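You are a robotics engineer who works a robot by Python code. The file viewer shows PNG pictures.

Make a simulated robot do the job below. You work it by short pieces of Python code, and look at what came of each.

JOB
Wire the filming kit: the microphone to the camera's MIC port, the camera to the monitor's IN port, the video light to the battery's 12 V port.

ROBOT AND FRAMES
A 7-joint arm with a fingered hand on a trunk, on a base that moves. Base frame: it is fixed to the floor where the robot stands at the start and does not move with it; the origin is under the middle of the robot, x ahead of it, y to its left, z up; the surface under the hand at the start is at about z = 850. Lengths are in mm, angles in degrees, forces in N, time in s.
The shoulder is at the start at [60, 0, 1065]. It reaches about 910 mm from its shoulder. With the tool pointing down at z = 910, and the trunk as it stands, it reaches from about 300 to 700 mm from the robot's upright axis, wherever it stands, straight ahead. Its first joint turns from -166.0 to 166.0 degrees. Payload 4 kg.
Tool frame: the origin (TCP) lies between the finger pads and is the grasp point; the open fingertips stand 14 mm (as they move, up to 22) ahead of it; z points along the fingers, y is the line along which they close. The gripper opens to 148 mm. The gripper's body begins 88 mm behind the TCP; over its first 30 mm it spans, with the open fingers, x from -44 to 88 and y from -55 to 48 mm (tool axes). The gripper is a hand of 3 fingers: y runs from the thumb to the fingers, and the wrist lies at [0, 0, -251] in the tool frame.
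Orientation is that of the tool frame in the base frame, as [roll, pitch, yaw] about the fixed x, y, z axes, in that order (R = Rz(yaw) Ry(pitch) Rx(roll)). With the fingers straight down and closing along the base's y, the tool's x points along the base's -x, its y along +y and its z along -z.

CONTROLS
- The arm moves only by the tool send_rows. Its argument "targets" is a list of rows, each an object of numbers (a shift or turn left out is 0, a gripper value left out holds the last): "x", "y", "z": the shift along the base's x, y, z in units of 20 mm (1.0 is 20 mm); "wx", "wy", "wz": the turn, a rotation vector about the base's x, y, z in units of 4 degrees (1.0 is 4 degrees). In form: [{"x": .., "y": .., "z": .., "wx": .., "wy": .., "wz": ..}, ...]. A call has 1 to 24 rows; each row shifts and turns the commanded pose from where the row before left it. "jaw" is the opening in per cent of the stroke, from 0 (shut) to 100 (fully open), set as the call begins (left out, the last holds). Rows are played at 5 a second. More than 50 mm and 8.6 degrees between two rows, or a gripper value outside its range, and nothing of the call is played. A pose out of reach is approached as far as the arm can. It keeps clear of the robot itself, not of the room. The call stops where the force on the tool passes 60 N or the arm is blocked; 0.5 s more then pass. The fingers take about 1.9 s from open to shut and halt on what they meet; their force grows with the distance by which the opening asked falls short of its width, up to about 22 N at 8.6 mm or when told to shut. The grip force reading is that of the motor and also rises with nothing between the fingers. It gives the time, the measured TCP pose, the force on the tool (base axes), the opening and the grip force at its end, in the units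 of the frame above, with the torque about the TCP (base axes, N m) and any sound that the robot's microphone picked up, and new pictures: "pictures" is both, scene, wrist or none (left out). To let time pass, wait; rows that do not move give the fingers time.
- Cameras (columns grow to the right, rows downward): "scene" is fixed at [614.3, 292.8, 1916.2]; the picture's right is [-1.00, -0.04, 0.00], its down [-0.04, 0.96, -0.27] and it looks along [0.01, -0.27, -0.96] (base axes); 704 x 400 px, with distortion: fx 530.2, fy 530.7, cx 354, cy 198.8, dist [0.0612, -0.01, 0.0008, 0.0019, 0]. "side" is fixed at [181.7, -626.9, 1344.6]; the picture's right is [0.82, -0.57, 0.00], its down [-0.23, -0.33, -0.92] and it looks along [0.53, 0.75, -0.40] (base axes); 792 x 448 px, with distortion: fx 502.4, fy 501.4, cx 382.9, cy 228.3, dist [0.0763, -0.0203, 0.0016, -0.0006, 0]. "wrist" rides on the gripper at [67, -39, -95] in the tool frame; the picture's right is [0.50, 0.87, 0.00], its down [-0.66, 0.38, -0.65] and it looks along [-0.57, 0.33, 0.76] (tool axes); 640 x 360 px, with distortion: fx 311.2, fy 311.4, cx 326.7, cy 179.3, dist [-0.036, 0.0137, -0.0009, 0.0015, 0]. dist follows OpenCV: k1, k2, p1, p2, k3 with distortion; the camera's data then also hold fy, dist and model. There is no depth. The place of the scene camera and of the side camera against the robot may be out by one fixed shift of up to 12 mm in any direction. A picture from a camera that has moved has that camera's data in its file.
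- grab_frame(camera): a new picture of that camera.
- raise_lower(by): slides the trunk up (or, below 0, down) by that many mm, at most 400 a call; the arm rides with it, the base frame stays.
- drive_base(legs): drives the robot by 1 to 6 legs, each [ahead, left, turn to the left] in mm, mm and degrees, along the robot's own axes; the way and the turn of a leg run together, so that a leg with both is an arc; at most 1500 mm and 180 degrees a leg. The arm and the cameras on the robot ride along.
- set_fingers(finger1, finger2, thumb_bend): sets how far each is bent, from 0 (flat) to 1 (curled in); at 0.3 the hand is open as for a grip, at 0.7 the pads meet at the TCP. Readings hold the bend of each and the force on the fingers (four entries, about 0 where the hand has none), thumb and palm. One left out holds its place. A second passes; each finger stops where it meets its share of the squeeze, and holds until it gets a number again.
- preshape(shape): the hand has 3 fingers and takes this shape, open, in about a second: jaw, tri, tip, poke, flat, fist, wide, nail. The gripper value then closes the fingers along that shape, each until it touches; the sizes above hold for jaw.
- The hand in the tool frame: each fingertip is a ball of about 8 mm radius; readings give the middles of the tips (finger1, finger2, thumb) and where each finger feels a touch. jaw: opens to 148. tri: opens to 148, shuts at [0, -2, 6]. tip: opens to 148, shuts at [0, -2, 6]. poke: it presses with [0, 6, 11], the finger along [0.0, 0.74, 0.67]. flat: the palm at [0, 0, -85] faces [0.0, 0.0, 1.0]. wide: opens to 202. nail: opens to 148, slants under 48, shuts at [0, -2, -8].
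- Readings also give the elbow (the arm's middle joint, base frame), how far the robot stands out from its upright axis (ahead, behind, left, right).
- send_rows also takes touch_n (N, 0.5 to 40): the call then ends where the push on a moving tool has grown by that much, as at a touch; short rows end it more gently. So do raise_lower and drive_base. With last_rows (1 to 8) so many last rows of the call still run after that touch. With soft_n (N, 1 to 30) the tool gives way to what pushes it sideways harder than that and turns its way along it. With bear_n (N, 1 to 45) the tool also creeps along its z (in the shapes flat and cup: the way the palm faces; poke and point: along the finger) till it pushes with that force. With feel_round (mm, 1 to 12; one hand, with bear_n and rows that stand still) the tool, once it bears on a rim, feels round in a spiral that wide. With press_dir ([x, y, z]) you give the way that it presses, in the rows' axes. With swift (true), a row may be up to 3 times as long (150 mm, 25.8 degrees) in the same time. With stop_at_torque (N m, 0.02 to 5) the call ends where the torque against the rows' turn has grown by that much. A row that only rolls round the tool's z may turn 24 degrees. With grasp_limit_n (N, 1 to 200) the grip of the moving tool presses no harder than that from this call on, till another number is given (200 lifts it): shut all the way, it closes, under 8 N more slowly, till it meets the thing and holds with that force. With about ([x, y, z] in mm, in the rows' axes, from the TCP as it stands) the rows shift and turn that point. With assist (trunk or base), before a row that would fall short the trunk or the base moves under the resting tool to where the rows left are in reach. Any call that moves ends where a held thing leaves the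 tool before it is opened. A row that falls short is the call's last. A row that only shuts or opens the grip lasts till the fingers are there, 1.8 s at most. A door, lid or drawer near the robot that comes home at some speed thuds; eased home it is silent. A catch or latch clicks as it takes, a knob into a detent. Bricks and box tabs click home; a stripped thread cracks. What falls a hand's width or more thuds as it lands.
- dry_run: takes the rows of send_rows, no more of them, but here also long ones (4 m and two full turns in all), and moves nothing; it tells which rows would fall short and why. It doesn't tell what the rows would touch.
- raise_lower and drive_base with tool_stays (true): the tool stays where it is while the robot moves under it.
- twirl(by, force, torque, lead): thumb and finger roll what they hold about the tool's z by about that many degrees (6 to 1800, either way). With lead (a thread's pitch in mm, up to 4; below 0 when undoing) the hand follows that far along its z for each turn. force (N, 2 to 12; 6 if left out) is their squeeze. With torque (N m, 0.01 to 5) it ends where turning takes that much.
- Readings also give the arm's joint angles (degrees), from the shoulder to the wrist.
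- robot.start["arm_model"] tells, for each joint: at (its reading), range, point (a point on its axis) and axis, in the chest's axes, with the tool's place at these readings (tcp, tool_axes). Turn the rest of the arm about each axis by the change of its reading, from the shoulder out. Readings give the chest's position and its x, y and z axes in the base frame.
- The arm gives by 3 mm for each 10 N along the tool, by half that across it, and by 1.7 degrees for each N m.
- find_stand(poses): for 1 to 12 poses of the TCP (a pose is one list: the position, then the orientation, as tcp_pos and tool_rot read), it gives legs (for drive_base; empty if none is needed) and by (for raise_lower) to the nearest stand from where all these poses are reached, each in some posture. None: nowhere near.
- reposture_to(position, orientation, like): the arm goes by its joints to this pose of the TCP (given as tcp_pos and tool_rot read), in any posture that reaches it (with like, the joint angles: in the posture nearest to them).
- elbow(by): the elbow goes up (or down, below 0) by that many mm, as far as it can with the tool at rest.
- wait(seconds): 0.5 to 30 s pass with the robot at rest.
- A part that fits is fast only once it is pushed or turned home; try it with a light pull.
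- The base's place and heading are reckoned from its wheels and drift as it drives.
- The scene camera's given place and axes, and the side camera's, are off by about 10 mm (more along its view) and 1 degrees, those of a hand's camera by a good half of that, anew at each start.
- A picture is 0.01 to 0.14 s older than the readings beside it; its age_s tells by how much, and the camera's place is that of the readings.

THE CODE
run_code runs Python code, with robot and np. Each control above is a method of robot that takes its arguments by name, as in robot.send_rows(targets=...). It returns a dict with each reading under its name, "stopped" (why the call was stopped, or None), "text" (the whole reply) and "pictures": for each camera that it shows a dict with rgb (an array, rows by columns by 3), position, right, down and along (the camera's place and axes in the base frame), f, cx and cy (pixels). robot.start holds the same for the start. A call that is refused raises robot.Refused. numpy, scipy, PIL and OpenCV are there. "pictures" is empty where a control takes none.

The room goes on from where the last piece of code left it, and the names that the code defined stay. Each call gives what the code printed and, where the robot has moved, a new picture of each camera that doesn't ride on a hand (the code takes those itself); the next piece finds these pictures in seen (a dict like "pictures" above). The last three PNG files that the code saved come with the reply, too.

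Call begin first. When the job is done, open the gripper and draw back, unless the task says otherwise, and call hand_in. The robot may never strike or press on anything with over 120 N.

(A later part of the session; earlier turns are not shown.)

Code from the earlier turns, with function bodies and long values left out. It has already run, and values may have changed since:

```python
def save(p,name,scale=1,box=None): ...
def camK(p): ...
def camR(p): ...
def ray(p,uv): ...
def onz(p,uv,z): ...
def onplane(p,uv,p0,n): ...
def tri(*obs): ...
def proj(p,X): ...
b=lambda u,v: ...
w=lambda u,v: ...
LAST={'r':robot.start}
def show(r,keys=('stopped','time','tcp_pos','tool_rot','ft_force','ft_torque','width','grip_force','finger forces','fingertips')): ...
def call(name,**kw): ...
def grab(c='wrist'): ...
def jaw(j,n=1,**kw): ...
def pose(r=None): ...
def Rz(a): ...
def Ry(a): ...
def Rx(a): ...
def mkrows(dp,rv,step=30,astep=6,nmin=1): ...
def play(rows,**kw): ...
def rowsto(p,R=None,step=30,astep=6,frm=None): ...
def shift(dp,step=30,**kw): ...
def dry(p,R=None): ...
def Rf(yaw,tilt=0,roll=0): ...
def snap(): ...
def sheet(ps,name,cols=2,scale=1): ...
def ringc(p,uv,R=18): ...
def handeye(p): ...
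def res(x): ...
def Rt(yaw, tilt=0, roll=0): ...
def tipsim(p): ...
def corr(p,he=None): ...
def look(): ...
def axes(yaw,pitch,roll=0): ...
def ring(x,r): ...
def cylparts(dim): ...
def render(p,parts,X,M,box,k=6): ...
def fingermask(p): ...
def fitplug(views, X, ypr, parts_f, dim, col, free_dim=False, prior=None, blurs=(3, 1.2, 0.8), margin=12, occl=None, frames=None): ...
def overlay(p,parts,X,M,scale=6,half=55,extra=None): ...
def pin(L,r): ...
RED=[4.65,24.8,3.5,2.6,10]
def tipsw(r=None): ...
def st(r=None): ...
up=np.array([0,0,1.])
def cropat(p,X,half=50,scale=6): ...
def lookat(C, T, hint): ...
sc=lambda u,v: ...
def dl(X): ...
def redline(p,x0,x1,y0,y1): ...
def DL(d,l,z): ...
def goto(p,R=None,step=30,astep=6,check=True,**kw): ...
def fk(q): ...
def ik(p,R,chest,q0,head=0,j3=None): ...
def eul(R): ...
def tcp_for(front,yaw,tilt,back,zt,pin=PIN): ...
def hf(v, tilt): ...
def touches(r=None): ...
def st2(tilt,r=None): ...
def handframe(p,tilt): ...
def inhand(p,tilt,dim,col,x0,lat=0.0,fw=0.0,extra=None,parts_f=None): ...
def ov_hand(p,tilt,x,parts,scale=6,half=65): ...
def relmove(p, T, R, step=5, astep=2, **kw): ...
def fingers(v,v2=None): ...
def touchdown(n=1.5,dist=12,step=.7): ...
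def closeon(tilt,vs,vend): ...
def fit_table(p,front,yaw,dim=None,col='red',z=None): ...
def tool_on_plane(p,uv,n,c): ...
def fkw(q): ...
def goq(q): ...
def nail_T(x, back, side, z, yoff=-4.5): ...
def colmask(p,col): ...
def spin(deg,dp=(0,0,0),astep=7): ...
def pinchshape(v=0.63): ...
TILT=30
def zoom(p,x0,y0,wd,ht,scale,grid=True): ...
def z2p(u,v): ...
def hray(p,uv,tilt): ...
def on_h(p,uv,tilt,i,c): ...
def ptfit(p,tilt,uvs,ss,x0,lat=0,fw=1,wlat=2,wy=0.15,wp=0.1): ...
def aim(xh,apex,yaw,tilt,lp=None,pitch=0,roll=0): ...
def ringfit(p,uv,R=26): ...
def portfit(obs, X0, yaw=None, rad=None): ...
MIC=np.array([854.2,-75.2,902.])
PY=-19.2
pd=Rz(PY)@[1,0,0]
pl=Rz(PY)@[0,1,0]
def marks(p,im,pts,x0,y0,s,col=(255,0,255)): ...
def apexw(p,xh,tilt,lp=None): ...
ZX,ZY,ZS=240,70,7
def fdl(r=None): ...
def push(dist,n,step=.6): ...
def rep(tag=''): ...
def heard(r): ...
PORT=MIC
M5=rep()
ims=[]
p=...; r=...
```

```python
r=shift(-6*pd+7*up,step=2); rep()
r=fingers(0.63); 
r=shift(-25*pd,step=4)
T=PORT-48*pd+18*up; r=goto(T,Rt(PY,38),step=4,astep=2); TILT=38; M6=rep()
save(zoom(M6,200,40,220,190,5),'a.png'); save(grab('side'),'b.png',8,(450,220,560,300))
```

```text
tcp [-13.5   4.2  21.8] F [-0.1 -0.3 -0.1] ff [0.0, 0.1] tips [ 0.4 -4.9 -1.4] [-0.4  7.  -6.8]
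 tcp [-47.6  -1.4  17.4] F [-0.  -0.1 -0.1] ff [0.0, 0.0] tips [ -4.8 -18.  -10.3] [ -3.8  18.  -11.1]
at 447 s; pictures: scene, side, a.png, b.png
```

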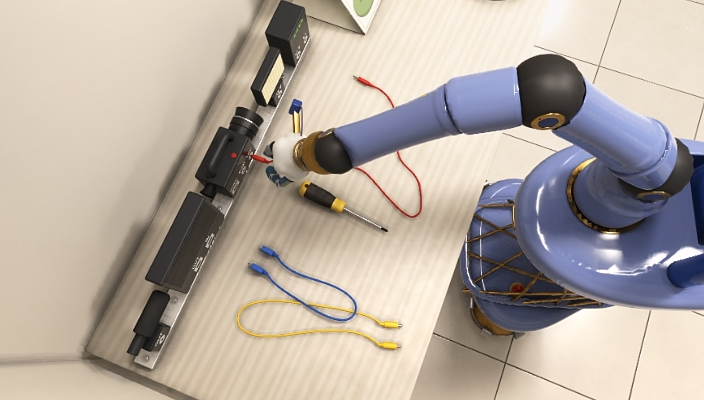

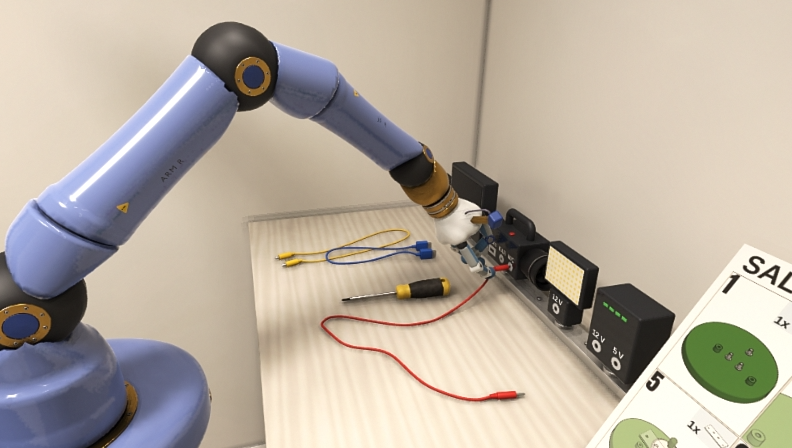

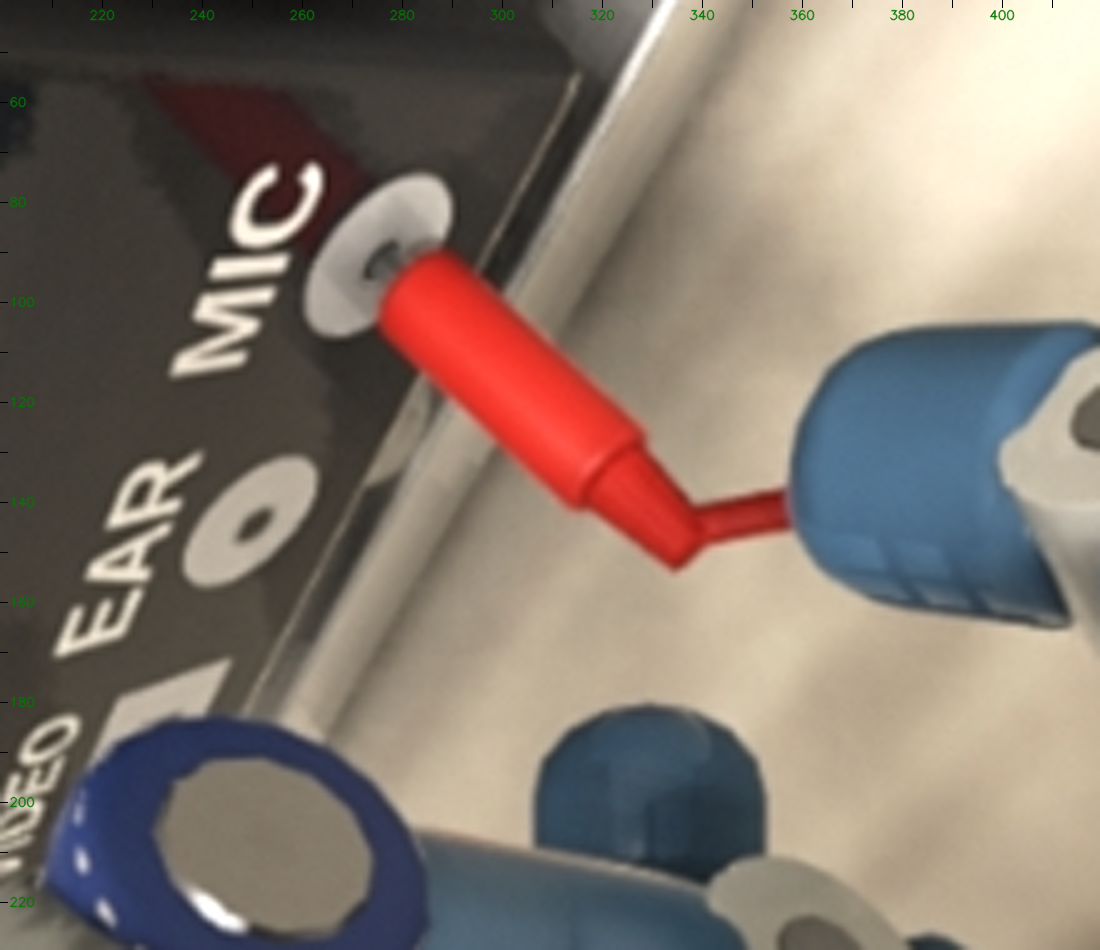

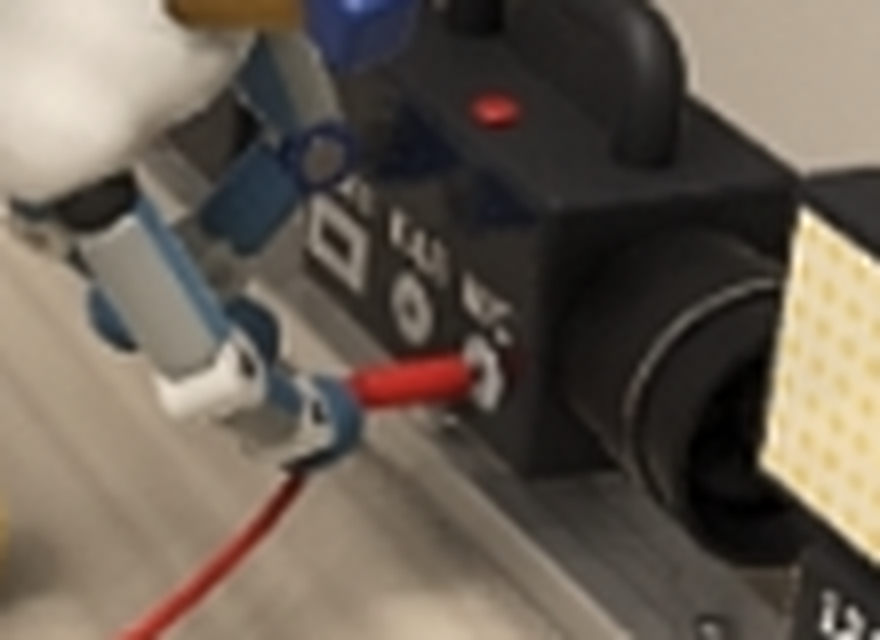

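```python
def fit_in_port(p,port,gap,dim,col,yaw=None):
    yaw=PY if yaw is None else yaw; d_=Rz(yaw)@[1,0,0]; l_=Rz(yaw)@[0,1,0]
    def prior(x):
        a=axes(x[3],x[4])[:,0]; X=x[:3]+a*((port-x[:3])@d_)/(a@d_)
        return np.array([(X-port)@l_*1.5,(X-port)[2]*1.5,(x[3]-yaw)*.2,x[4]*.2])
    x,_=fitplug([p],port-gap*d_,[yaw,0],cylparts,dim,col,prior=prior,blurs=(2,1,0.8))
    print('front rel. port',(x[:3]-port)@np.c_[d_,l_,up],'yaw,pitch',x[3:]); return x
X0=onplane(M6,(275,91),PORT,pd); print(X0)
po=portfit([(M6,ringfit(M6,(272,88)))],X0,PY,8.54); print(po)
x=fit_in_port(M6,X0,4.5,RED,'red'); print(M6['tcpc'],M6['tcp'])
save(overlay(M6,cylparts(RED),x[:3],axes(*x[3:5]),7,60,[X0]),'a.png')
```

```text
[853.9 -76.2 903. ]
(array([855. , -75.8, 901.4, -19.1,   8.5]), np.float64(2.8850768216961975))
front rel. port [-5.5 -0.3  0.4] yaw,pitch [-16.4  -0.1]
[808.8 -61.6 919. ] [808.8 -60.1 919.7]
at 447 s; pictures: a.png
```

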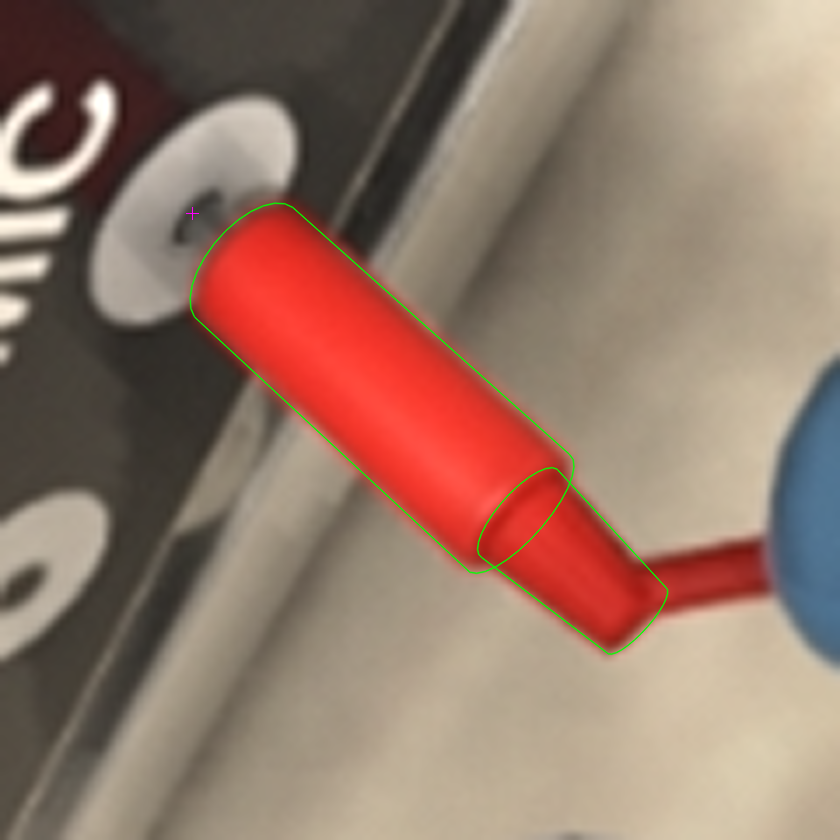

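```python
a_=axes(x[3],0)[:,0]; G=x[:3]-(24.8+3.5)*a_; G[2]=902.6
R=Rt(PY,TILT); T=G-R@[0,4.5,6]
r=relmove(M6,T+[0,0,4],R,step=3); r=fingers(0.65); r=shift([0,0,-4],step=1); M7=rep()
r=fingers(0.69); st2(TILT); M8=rep()
ZX,ZY=250,80
sheet([zoom(M7,ZX,ZY,150,140,4),zoom(M8,ZX,ZY,150,140,4)],'a.png')
```

```text
tcp [-34.6  -2.    8.5] F [ 0.3 -0.2 -0.1] ff [0.0, 0.0] tips [ -3.  -15.2  -9. ] [-3.1 14.8 -9.7]
z 911.9 F [-1.15, 2.14, 0.12] ff [1.5, 2.3] tips [ 0.3 -8.4 -7.4] [ 0.2  9.8 -9.1] touch [  1.6  -2.  -10.5] [  0.2   4.7 -10.6] -  
 tcp [-34.1  -2.5   9.5] F [-1.6  0.5  0.6] ff [2.1, 1.9] tips [ 0.  -5.4 -7.5] [-1.8 11.3 -7.6]
at 452 s; pictures: scene, side, a.png
```

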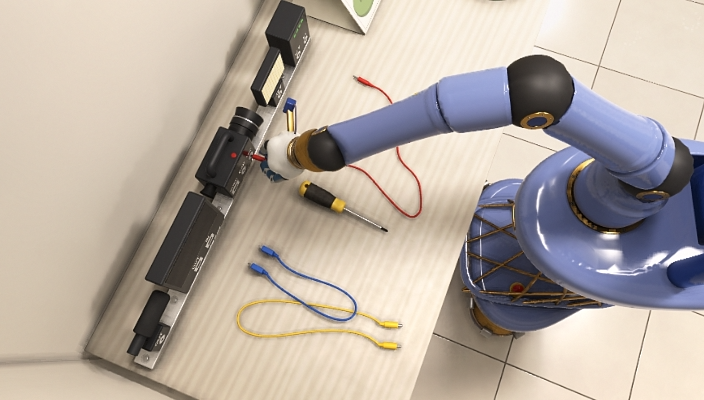

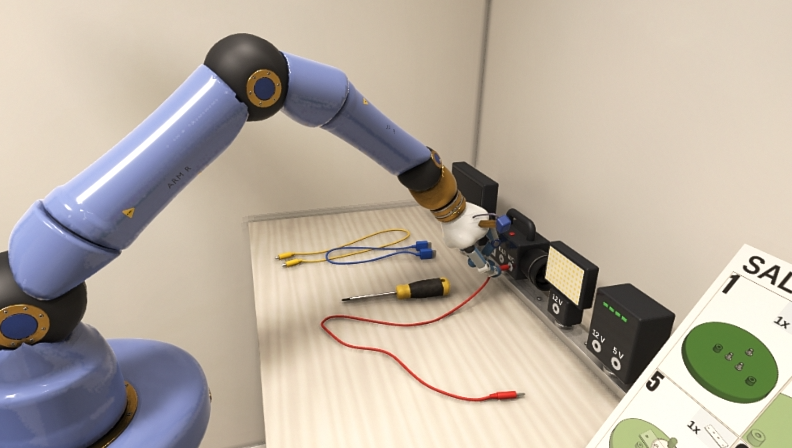

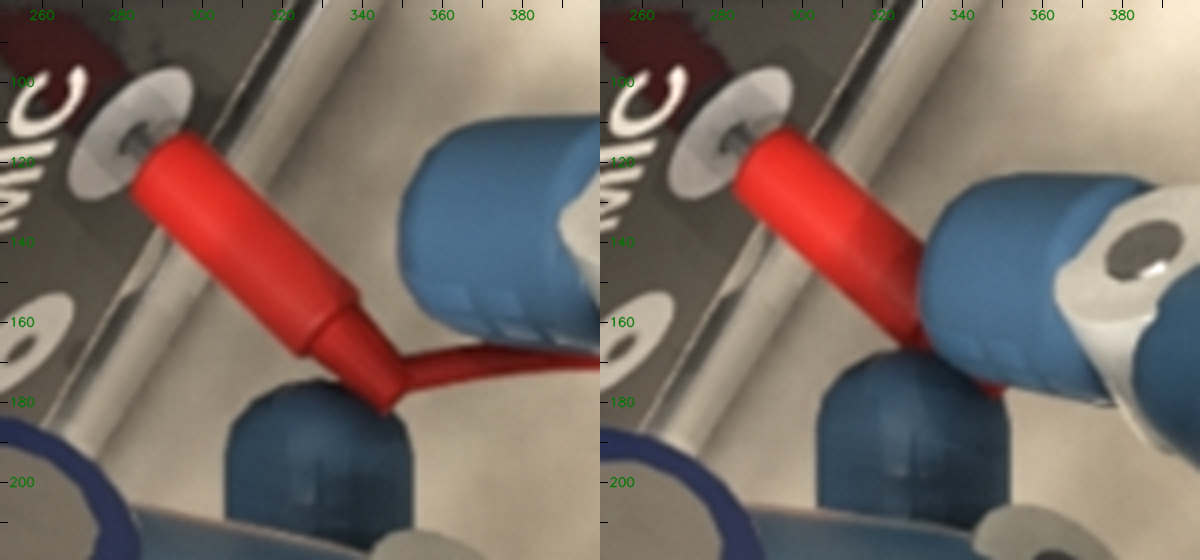

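```python
r=fingers(0.65); r=shift(2*pl-3.5*up-0.5*pd,step=1)
r=fingers(0.69); st2(TILT); r=call('wait',seconds=.5); st2(TILT); M8=rep()
save(zoom(M8,ZX,ZY,150,140,5),'a.png')
```

```text
z 907.2 F [-1.16, 1.24, 0.06] ff [3.7, 5.2] tips [ 0.1 -9.4 -8.2] [ 0.6  9.6 -9.3] touch [ 0.9 -4.1 -6.9] [ 0.9  2.6 -6.3] -  
z 906.3 F [-0.99, 0.22, 0.08] ff [3.9, 4.0] tips [ 0.3 -7.1 -8.2] [-0.3 12.  -7.4] touch [ 0.2 -0.6 -6.3] [ 0.6  6.1 -7.6] -  
 tcp [-34.4   0.    5.1] F [-1.2 -0.  -0.3] ff [4.0, 3.9] tips [ 0.3 -7.1 -8.2] [-0.3 12.  -7.4]
at 457 s; pictures: scene, side, a.png
```

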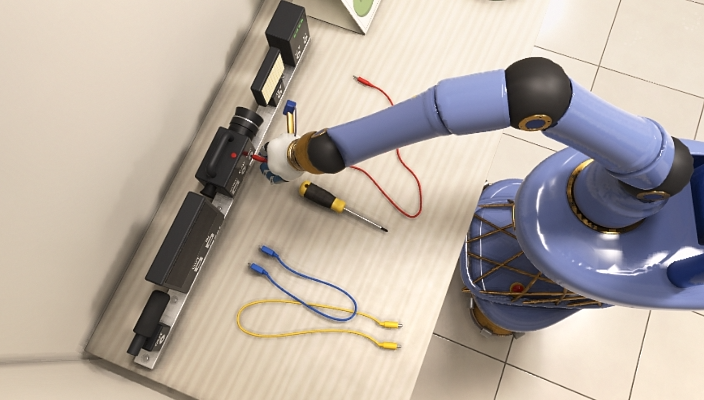

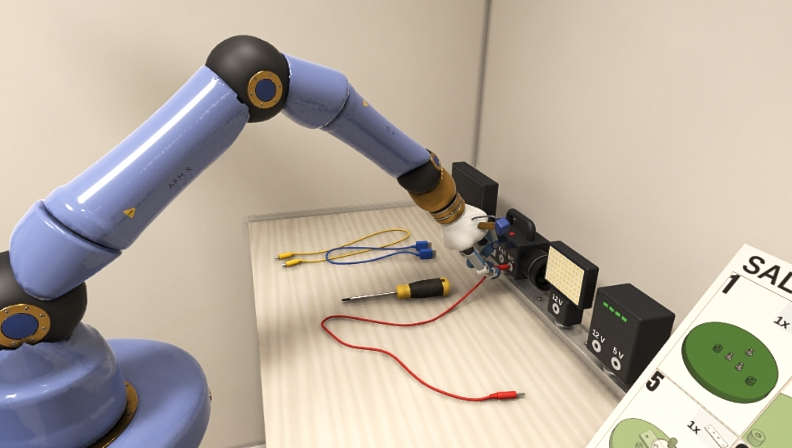

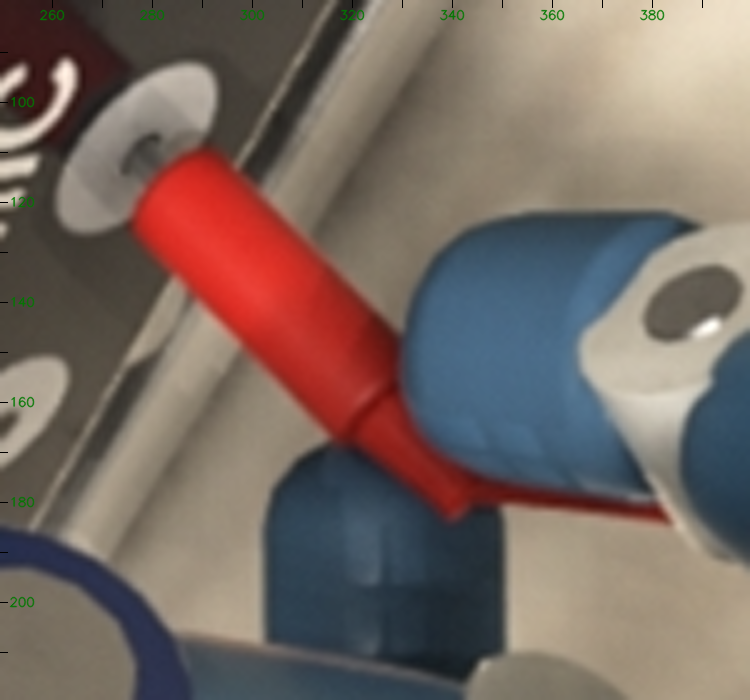

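```python
def press(nmax,fmax=16,step=1.0,minff=1.0):
    ims=[]
    for i in range(nmax):
        F=fdl(); corr_=np.clip(F[1]*.3,-.5,.5)*pl*(abs(F[1])>.7)+np.clip(F[2]*.3,-.5,.5)*up*(abs(F[2])>.7)
        r=call('send_rows',targets=mkrows(step*pd+corr_,[0,0,0],.5)+[{}]*3); heard(r)
        t=r.get('touch') or [None]*3
        print(i,'tcp',(np.array(r['tcp_pos'])-PORT)@np.c_[pd,pl,up],'F',fdl(),'ff',r['finger forces'][:2],r['finger forces'][4:],'tips',hf(r['fingertips'][0],TILT),hf(r['fingertips'][1],TILT),'t',*[hf(x,TILT) if x is not None else '-' for x in t])
        ims.append(zoom(grab(),ZX,ZY,150,140,3,False))
        if r['stopped'] or 'heard' in r['text'] or fdl()[0]<-fmax or min(r['finger forces'][:2])<minff or max(r['finger forces'][4:])>1: break
    return ims
ims=press(9); sheet(ims[-6:],'a.png',3)
```

```text
0 tcp [-33.8   0.5   4.3] F [-0.8  0.   0. ] ff [4.0, 4.0] [0.0, 0.0] tips [ 0.3 -7.1 -8.2] [-0.3 12.  -7.4] t [-0.5 -1.3 -7.1] [ 0.3  6.2 -7.7] -
1 tcp [-33.9   1.5   6.2] F [-2.8 -0.1  0.2] ff [4.1, 4.3] [0.0, 0.1] tips [-1.7 -7.  -8.4] [-1.3 11.6 -8.7] t [-0.7 -0.9 -8. ] [ 0.4  6.4 -7. ] -
2 tcp [-35.    1.    5.1] F [-4.3  0.   0.1] ff [4.7, 4.7] [0.1, 0.1] tips [-1.1 -6.6 -7.7] [-1.3 11.6 -8.7] t [-0.2 -0.9 -8.3] [-0.1  5.6 -8.1] -
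3 tcp [-34.5   1.1   4.9] F [-5.2 -0.4 -0. ] ff [5.1, 4.8] [0.1, 0.0] tips [-1.1 -6.6 -7.7] [-1.9 12.2 -8.8] t [-0.1 -0.6 -7.8] [ 0.4  6.  -7.7] -
4 tcp [-31.8   0.    5.4] F [-6.   0.1  0.1] ff [5.2, 5.2] [0.0, 0.1] tips [-2.7 -5.1 -8.1] [-1.5 12.1 -9.8] t [-1.3  0.  -8.1] [-0.8  7.6 -8.5] -
  stopped: stopped in row 5: the held thing left the tool; the commanded pose is 
5 tcp [-29.    2.5   6.2] F [-4.6  1.1 -0.3] ff [3.1, 3.7] [0.0, 0.1] tips [ -1.3  -9.2 -10.2] [-0.1 10.5 -8.8] t [-0.6 -5.7 -8.5] [ 1.   5.3 -7. ] -
at 464 s; pictures: scene, side, a.png
```

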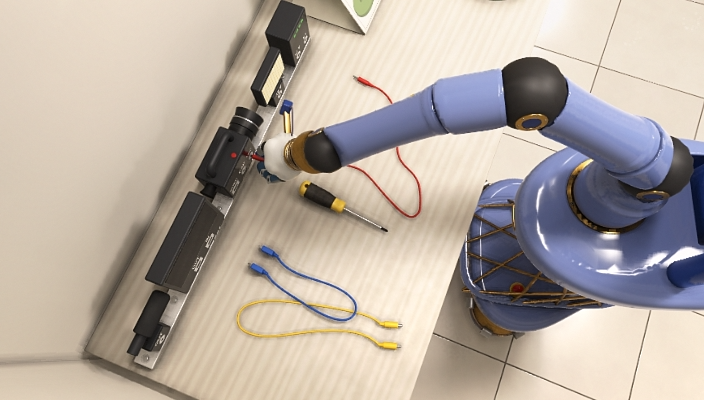

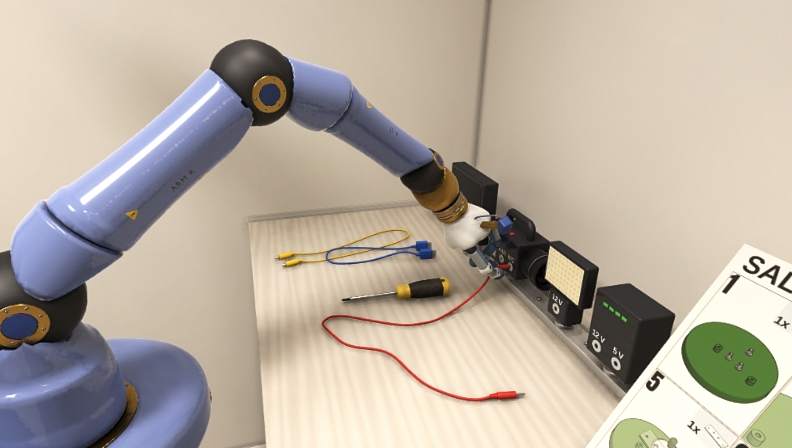

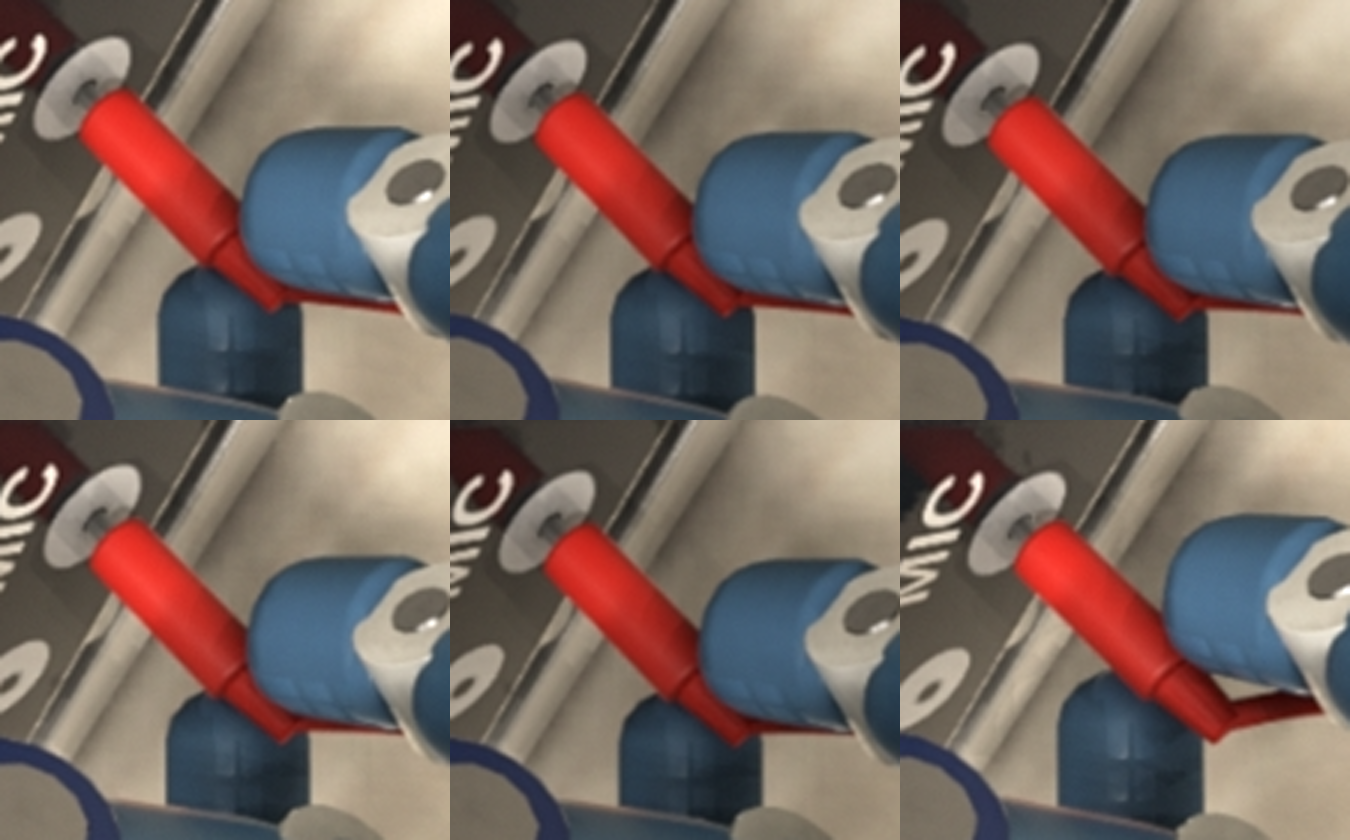

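```python
r=shift(-1.5*pd+0.7*up,step=.5); r=fingers(0.72); st2(TILT); heard(r); r=call('wait',seconds=1); st2(TILT); heard(r)
ims=press(8); sheet(ims[-6:],'a.png',3)
```

```text
z 907.3 F [-1.47, 1.56, 0.1] ff [10.4, 9.1] tips [  2.3 -12.8  -7.8] [ 3.6  6.3 -4.1] touch [ 3.8 -8.  -6.2] [ 4.9  1.3 -4.2] -  
z 907.3 F [-3.82, 4.56, 0.01] ff [10.3, 9.1] tips [  2.3 -12.8  -7.8] [ 2.1  5.8 -3.5] touch [ 3.8 -8.4 -7.3] [ 4.5  1.2 -3.6] -  
0 tcp [-33.    4.3   5.3] F [-7.4  3.2  0.1] ff [11.3, 10.0] [0.1, 0.0] tips [  2.3 -12.8  -7.8] [ 2.1  5.8 -3.5] t [  4.1 -10.2  -6.9] [ 3.3  0.6 -4.4] -
1 tcp [-33.4   4.1   5.4] F [-9.6  2.5  0.2] ff [12.3, 10.2] [0.0, 0.0] tips [  1.8 -13.6  -7.6] [ 1.9  6.7 -4.4] t [ 4.5 -9.5 -6. ] [ 3.2  0.3 -4.4] -
  stopped: stopped in row 6: the held thing left the tool; the commanded pose is 
2 tcp [-27.5   5.3   7.2] F [-2.  4.  0.] ff [0.0, 4.4] [0.0, 0.0] tips [10.5 -2.2 12.2] [ 2.8  3.7 -2.4] t - [ 4.4 -0.2 -9.2] -
at 472 s; pictures: scene, side, a.png
```

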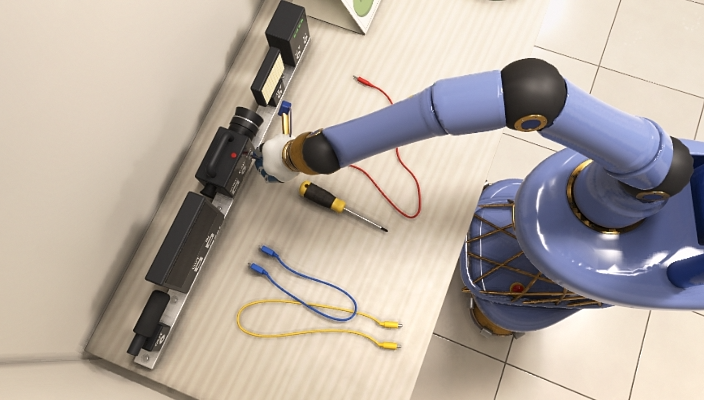

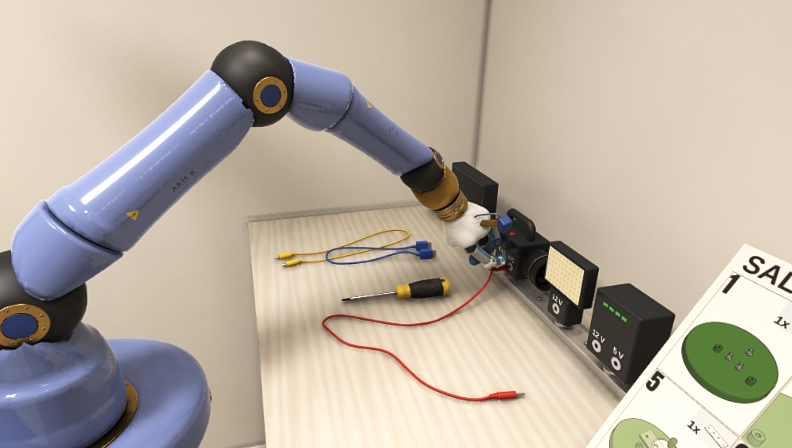

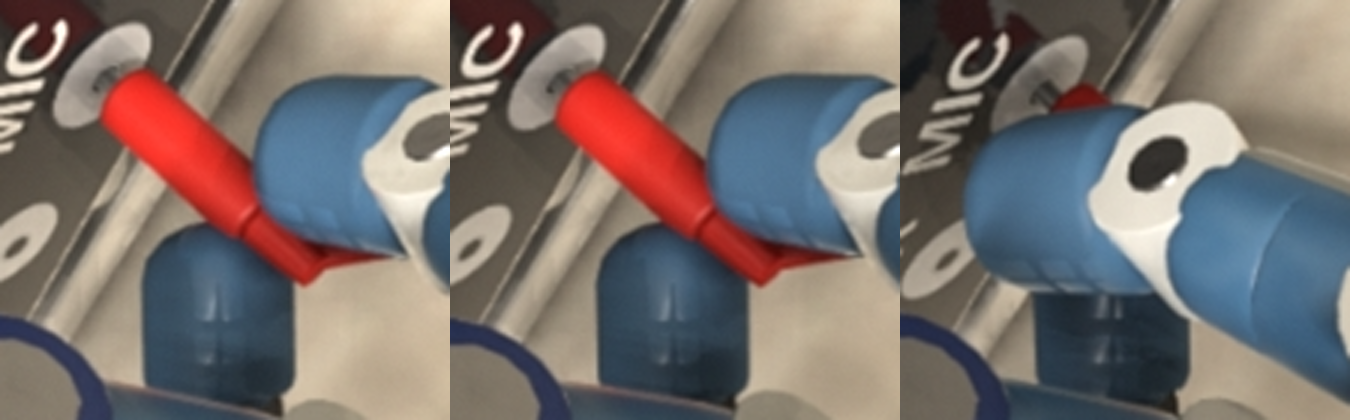

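```python
r=fingers(0.62); r=call('wait',seconds=1); st2(TILT)
r=shift(-15*pd+6*up,step=3); M6=rep()
X0=onplane(M6,(275,95),PORT,pd)
save(zoom(M6,200,40,220,190,4),'a.png')
for t in (60,68): print(dry(PORT-30*pd+3*up,Rt(PY,t)))
print(dl(onz(seen['scene'],(303,186),865))-dl(np.array(onz(seen['scene'],(243,154),901))))
```

```text
z 908.5 F [-0.6, 0.88, 1.18] ff [0.1, 0.1] tips [ -4.7 -21.1 -11.4] [ -4.9  19.5 -11.4]  
 tcp [-42.3   3.7  12.5] F [-0.2 -0.1  0. ] ff [0.0, 0.1] tips [ -4.6 -20.1 -11.6] [ -4.9  19.5 -11.4]
every row is in reach
fingertips at the last pose, as now bent (base frame): [[818.0, -84.0, 893.0], [831.0, -48.0, 893.0], [780.0, -50.0, 899.0]]
every row is in reach
fingertips at the last pose, as now bent (base frame): [[820.0, -85.0, 893.0], [833.0, -48.0, 893.0], [782.0, -51.0, 893.0]]
[-132.4    8.3  -36. ]
at 477 s; pictures: scene, side, a.png
```

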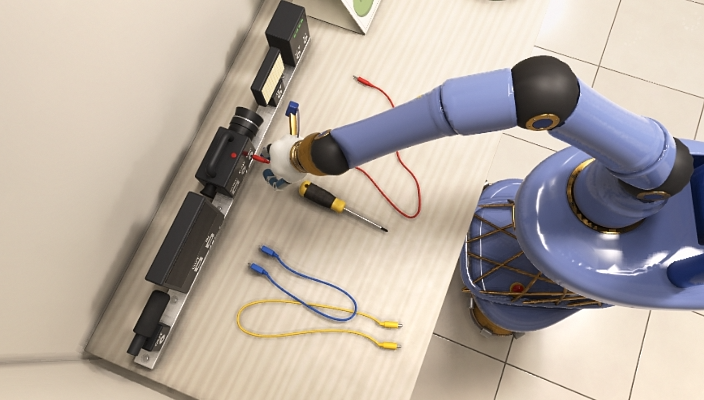

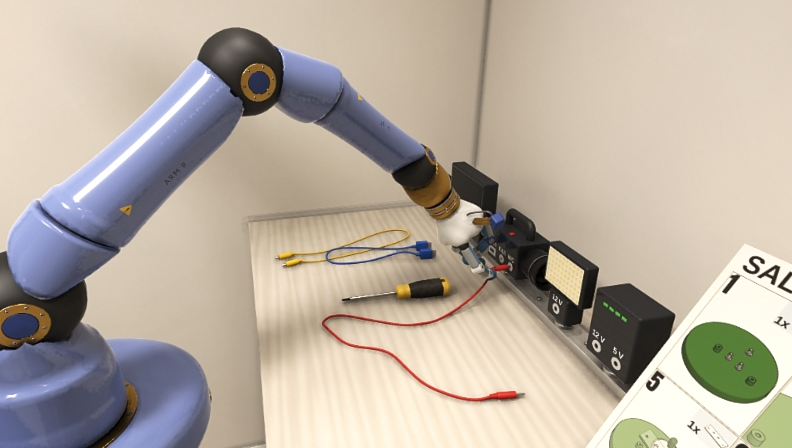

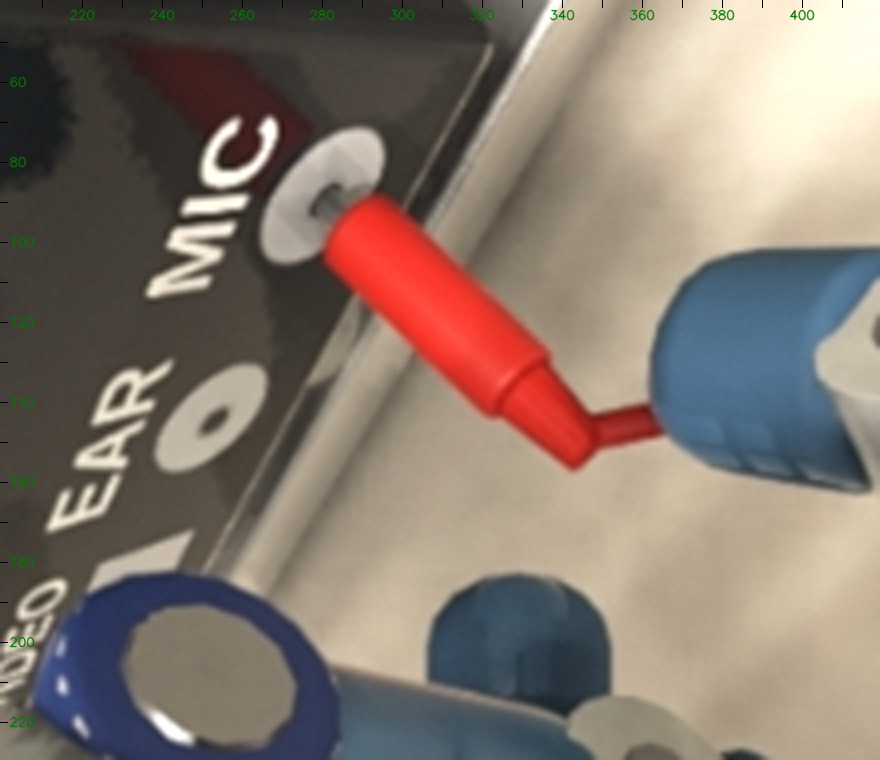

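```python
r=shift(-20*pd+35*up,step=6)
r=call('set_fingers',thumb_bend=0.6); r=call('wait',seconds=2); r=jaw(22,n=2); print(r['shape'],r['fingertips'])
TILT=68
r=goto(PORT-55*pd+35*up,Rt(PY,TILT),step=6,astep=3); print(r['joint angles'])
r=goto(PORT-50*pd+10*up,step=4,touch_n=3); M6=rep()
save(M6,'a.png',2); save(grab('side'),'b.png',5,(380,200,560,320))
```

```text
tip [[20.6, 12.1, 5.8], [-21.0, 11.9, 5.6], [-0.2, -24.8, 6.2]]
[-56.1, 78.3, -77.0, 107.0, -24.9, -28.6, -82.3]
 tcp [-51.6  -1.1  10.9] F [-0.3 -0.  -0.2] ff [0.0, 0.0] tips [  0.8 -20.6 -13.4] [  0.7  21.  -13.1]
at 487 s; pictures: scene, side, a.png, b.png
```

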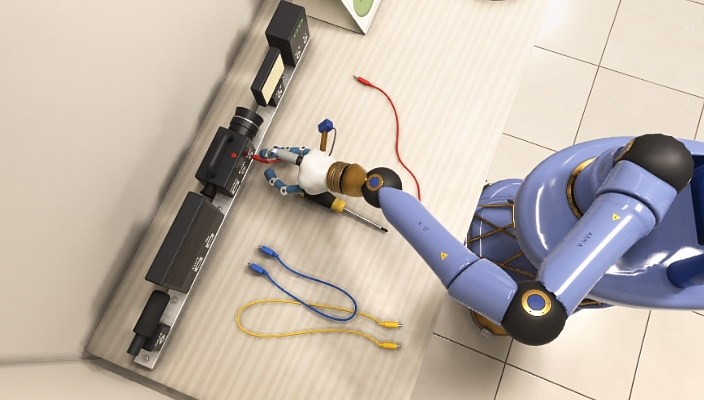

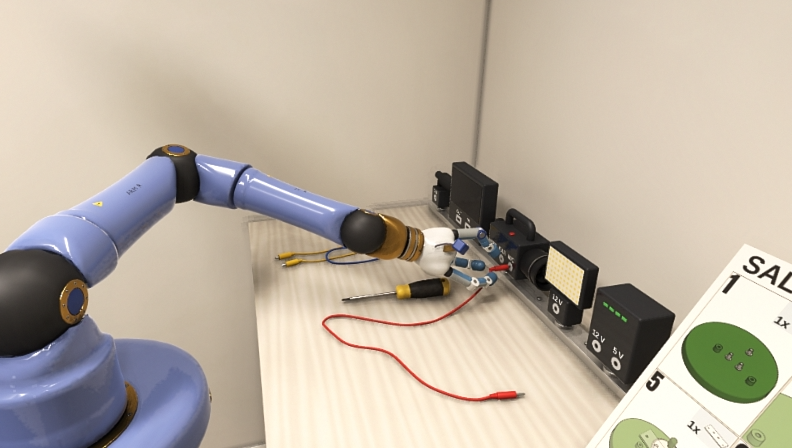

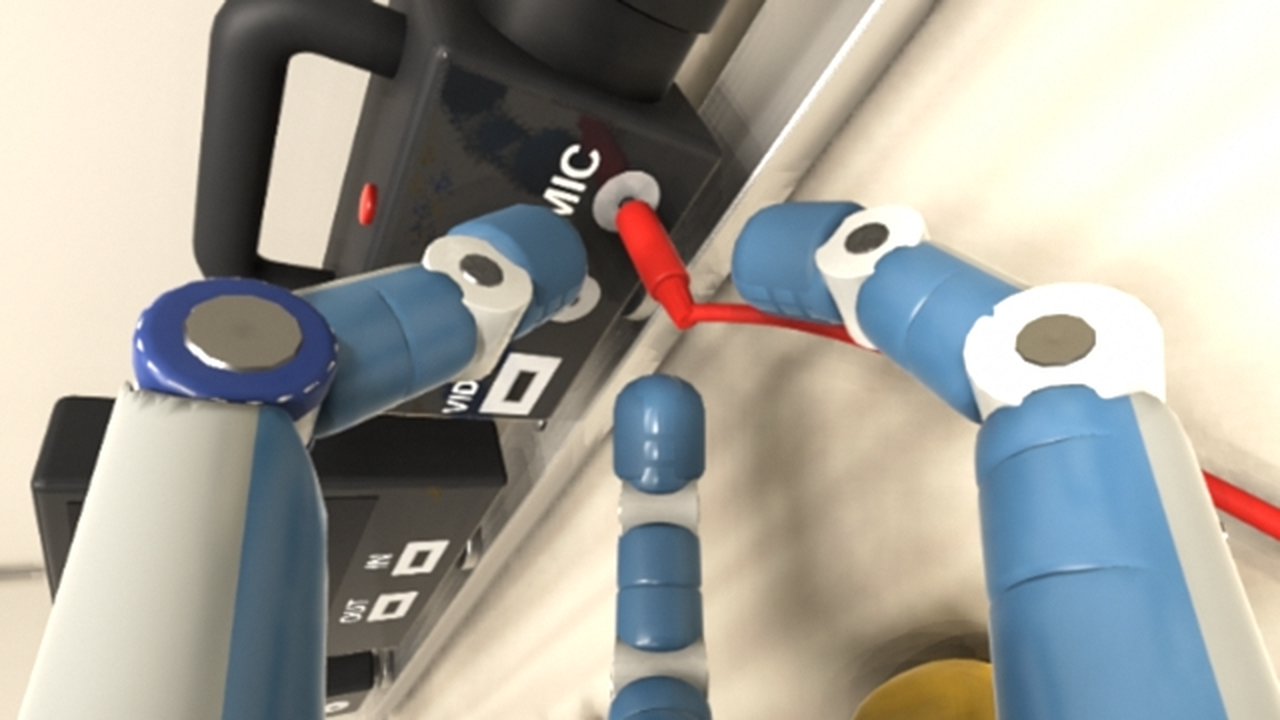

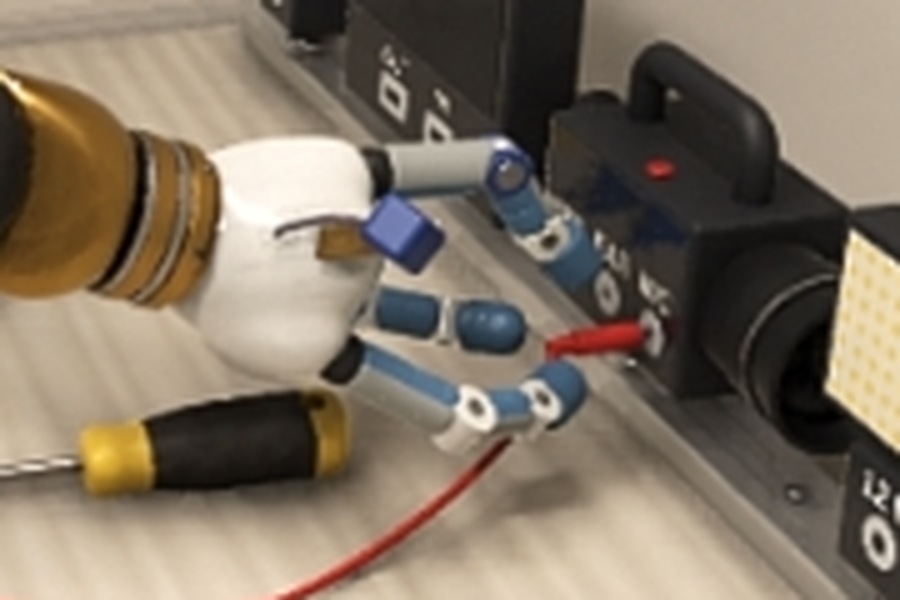

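```python
PORT=MIC=np.array([854.4,-74.6,901.2])
X0=onplane(M6,w(627,201),PORT,pd); print((X0-PORT)@np.c_[pd,pl,up])
x=fit_in_port(M6,X0,5.5,RED,'red')
a_=axes(x[3],x[4])[:,0]; G=x[:3]-19.5*a_; print((G-PORT)@np.c_[pd,pl,up])
R=Rt(PY,TILT); T=G-R@[0,-0.5,6]
r=relmove(M6,T,R,step=2,touch_n=3); heard(r); M7=rep()
r=call('send_rows',targets=[{}]*8,jaw=0,grasp_limit_n=6); st(); M8=rep(); print(r['fingertips'],r['width'],r['grip_force'])
sheet([zoom(M7,ZX,ZY,150,140,4),zoom(M8,ZX,ZY,150,140,4)],'a.png')
```

```text
[-0.  -1.2  1.2]
front rel. port [-7.1 -0.5  1.3] yaw,pitch [-17.7   1.7]
[-26.6  -2.1   1.9]
 tcp [-32.4  -1.    2.4] F [-0.3  0.   0.1] ff [0.0, 0.0] tips [  0.8 -20.6 -13.4] [  0.7  21.  -13.1]
t 493.5 tcp [823.9, -63.8, 903.8] F [0.28, 0.17, 0.1] T [0.01, 0.0, 0.02] ff [4.4, 4.8, 0.0, 0.0, 3.5, 0.0] tips [[9.5, 5.2, 6.0], [-10.9, 6.4, 5.7]] bend [0.69, 0.68, 0.67] 
   > touch: [[2.3, 2.4, 5.4], [-5.8, 3.4, 5.2], [-0.9, -5.0, 6.5]]
 tcp [-32.1  -1.    2.2] F [0.7 0.5 0.2] ff [4.7, 4.8] tips [ 3.6 -9.5 -7.1] [ 2.9 10.9 -8.1]
[[9.5, 5.2, 6.0], [-10.9, 6.4, 5.7], [-0.1, -11.6, 4.9]] 7.8 5.6
at 494 s; pictures: scene, side, a.png
```

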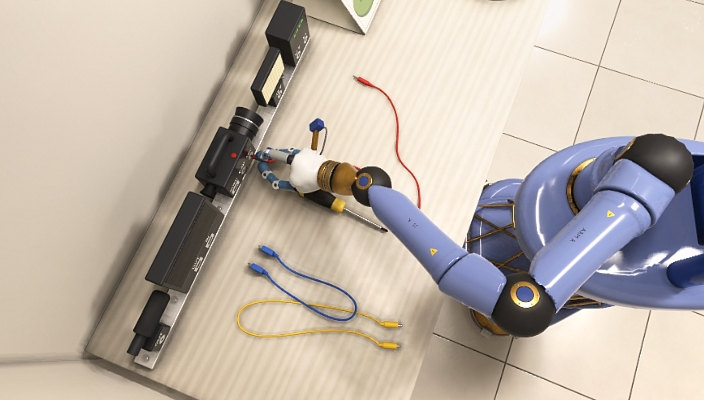

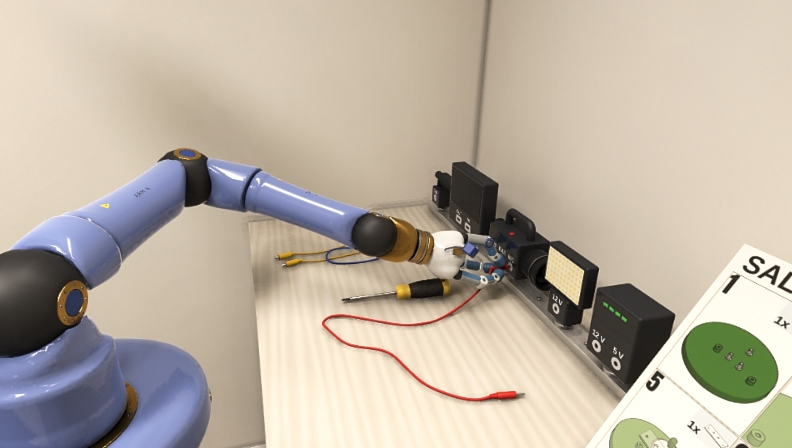

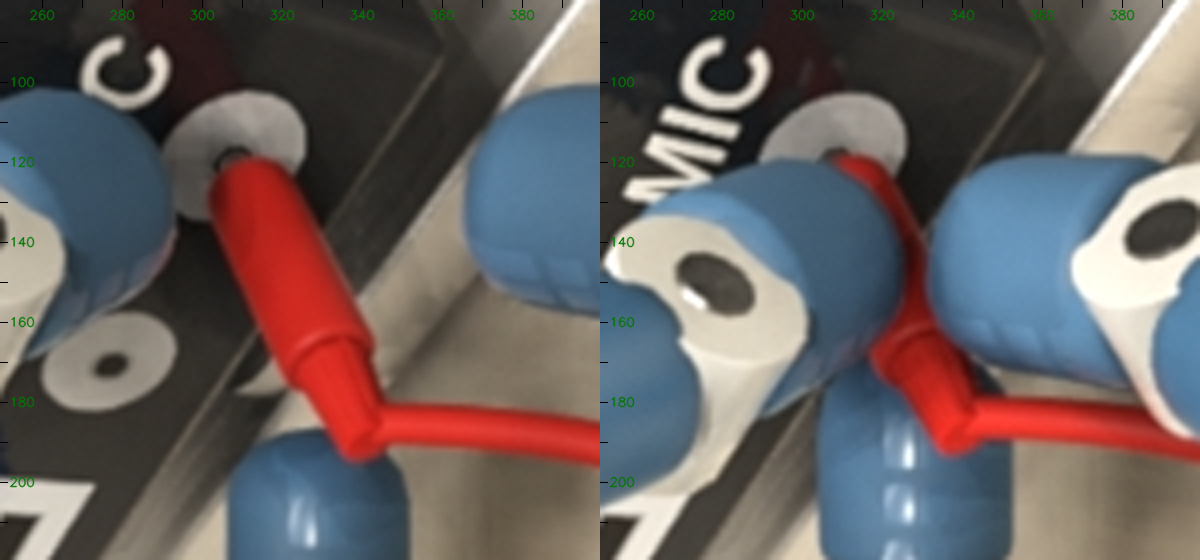

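```python
def press(nmax,fmax=16,step=1.0,minff=1.0,three=False):
    ims=[]
    for i in range(nmax):
        F=fdl(); corr_=np.clip(F[1]*.25,-.5,.5)*pl*(abs(F[1])>.7)+np.clip(F[2]*.25,-.5,.5)*up*(abs(F[2])>.7)
        r=call('send_rows',targets=mkrows(step*pd+corr_,[0,0,0],.5)+[{}]*3); heard(r)
        ff=np.array(r['finger forces'])
        print(i,'tcp',(np.array(r['tcp_pos'])-PORT)@np.c_[pd,pl,up],'F',fdl(),'ff',ff[[0,1,4]],'tips',*[hf(t,TILT) for t in r['fingertips']])
        ims.append(zoom(grab(),ZX,ZY,150,140,3,False))
        if r['stopped'] or 'heard' in r['text'] or fdl()[0]<-fmax or min(ff[:2])<minff or (not three and ff[4]>1): break
    return ims
r=call('send_rows',targets=[{}]*8,jaw=0,grasp_limit_n=14); st(); print(r['grip_force'])
ims=press(12,fmax=20,three=True); sheet(ims[-6:],'a.png',3)
```

```text
t 495.7 tcp [823.3, -64.7, 903.0] F [1.51, -0.2, 0.08] T [0.0, -0.03, 0.01] ff [10.9, 12.3, 0.0, 0.1, 10.8, 0.1] tips [[7.8, 4.3, 4.9], [-10.2, 5.3, 6.0]] bend [0.7, 0.68, 0.68] 
   > touch: [[2.4, 3.3, 5.0], [-6.1, 2.9, 5.8], [-1.1, -5.2, 7.1]]
13.7
0 tcp [-32.4  -1.3   1.7] F [-0.1  1.2  0.6] ff [11.1 12.8 11. ] tips [ 2.9 -7.8 -5.8] [ 3.2 10.1 -7.2] [8.1 0.4 7.5]
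1 tcp [-31.3   0.2   3.2] F [-3.6  0.7  0.1] ff [12.2 13.6 10.7] tips [ 2.9 -7.8 -5.8] [ 3.2 10.1 -7.2] [ 7.8 -0.6  6.3]
2 tcp [-31.3   0.2   3.1] F [-3.3  0.6  0.3] ff [12.2 14.2 10.9] tips [ 2.9 -7.8 -5.8] [ 3.2 10.1 -7.2] [8.7 0.4 7.4]
3 tcp [-30.9   0.3   3.4] F [-6.2  0.2  0.1] ff [12.9 15.  11.2] tips [ 2.9 -7.8 -5.8] [ 2.3 10.  -7.5] [ 7.8 -0.   6.8]
4 tcp [-31.4  -0.8   3.3] F [-7.6  0.4  0. ] ff [13.4 15.3 11. ] tips [ 2.9 -7.8 -5.8] [ 2.3 10.  -7.5] [ 7.8 -0.   6.8]
5 tcp [-28.8  -0.5   3.6] F [-9.2  0.4  0.1] ff [14.4 15.9 11.2] tips [ 2.7 -7.2 -6.8] [ 2.3 10.  -7.5] [ 7.8 -0.   6.8]
6 tcp [-28.4  -0.6   3.8] F [-10.8   0.6  -0.1] ff [14.7 16.2 11.7] tips [ 3.  -7.  -6.9] [ 2.3 10.  -7.5] [ 7.8 -0.   6.8]
7 tcp [-28.   -0.3   3.6] F [-11.7   0.1   0. ] ff [14.8 16.4 11.7] tips [ 3.  -7.  -6.9] [ 2.3 10.  -7.5] [8.2 0.2 6.8]
8 tcp [-27.6   0.    3.9] F [-12.8   0.    0.1] ff [14.8 16.3 12.5] tips [ 3.  -7.  -6.9] [ 2.3 10.  -7.5] [8.2 0.2 6.8]
9 tcp [-26.9   0.8   2.7] F [-11.7  -0.   -0. ] ff [15.  16.4 12.4] tips [ 2.1 -7.5 -7.5] [ 1.7  9.7 -8.4] [7.7 0.3 5.4]
   heard: snap
10 tcp [-24.3  -1.    2.9] F [-10.3   0.3  -0.2] ff [14.3 15.7 11.9] tips [ 2.1 -7.5 -7.5] [ 1.7  9.7 -8.4] [7.7 0.3 5.4]
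at 511 s; pictures: scene, side, a.png
```

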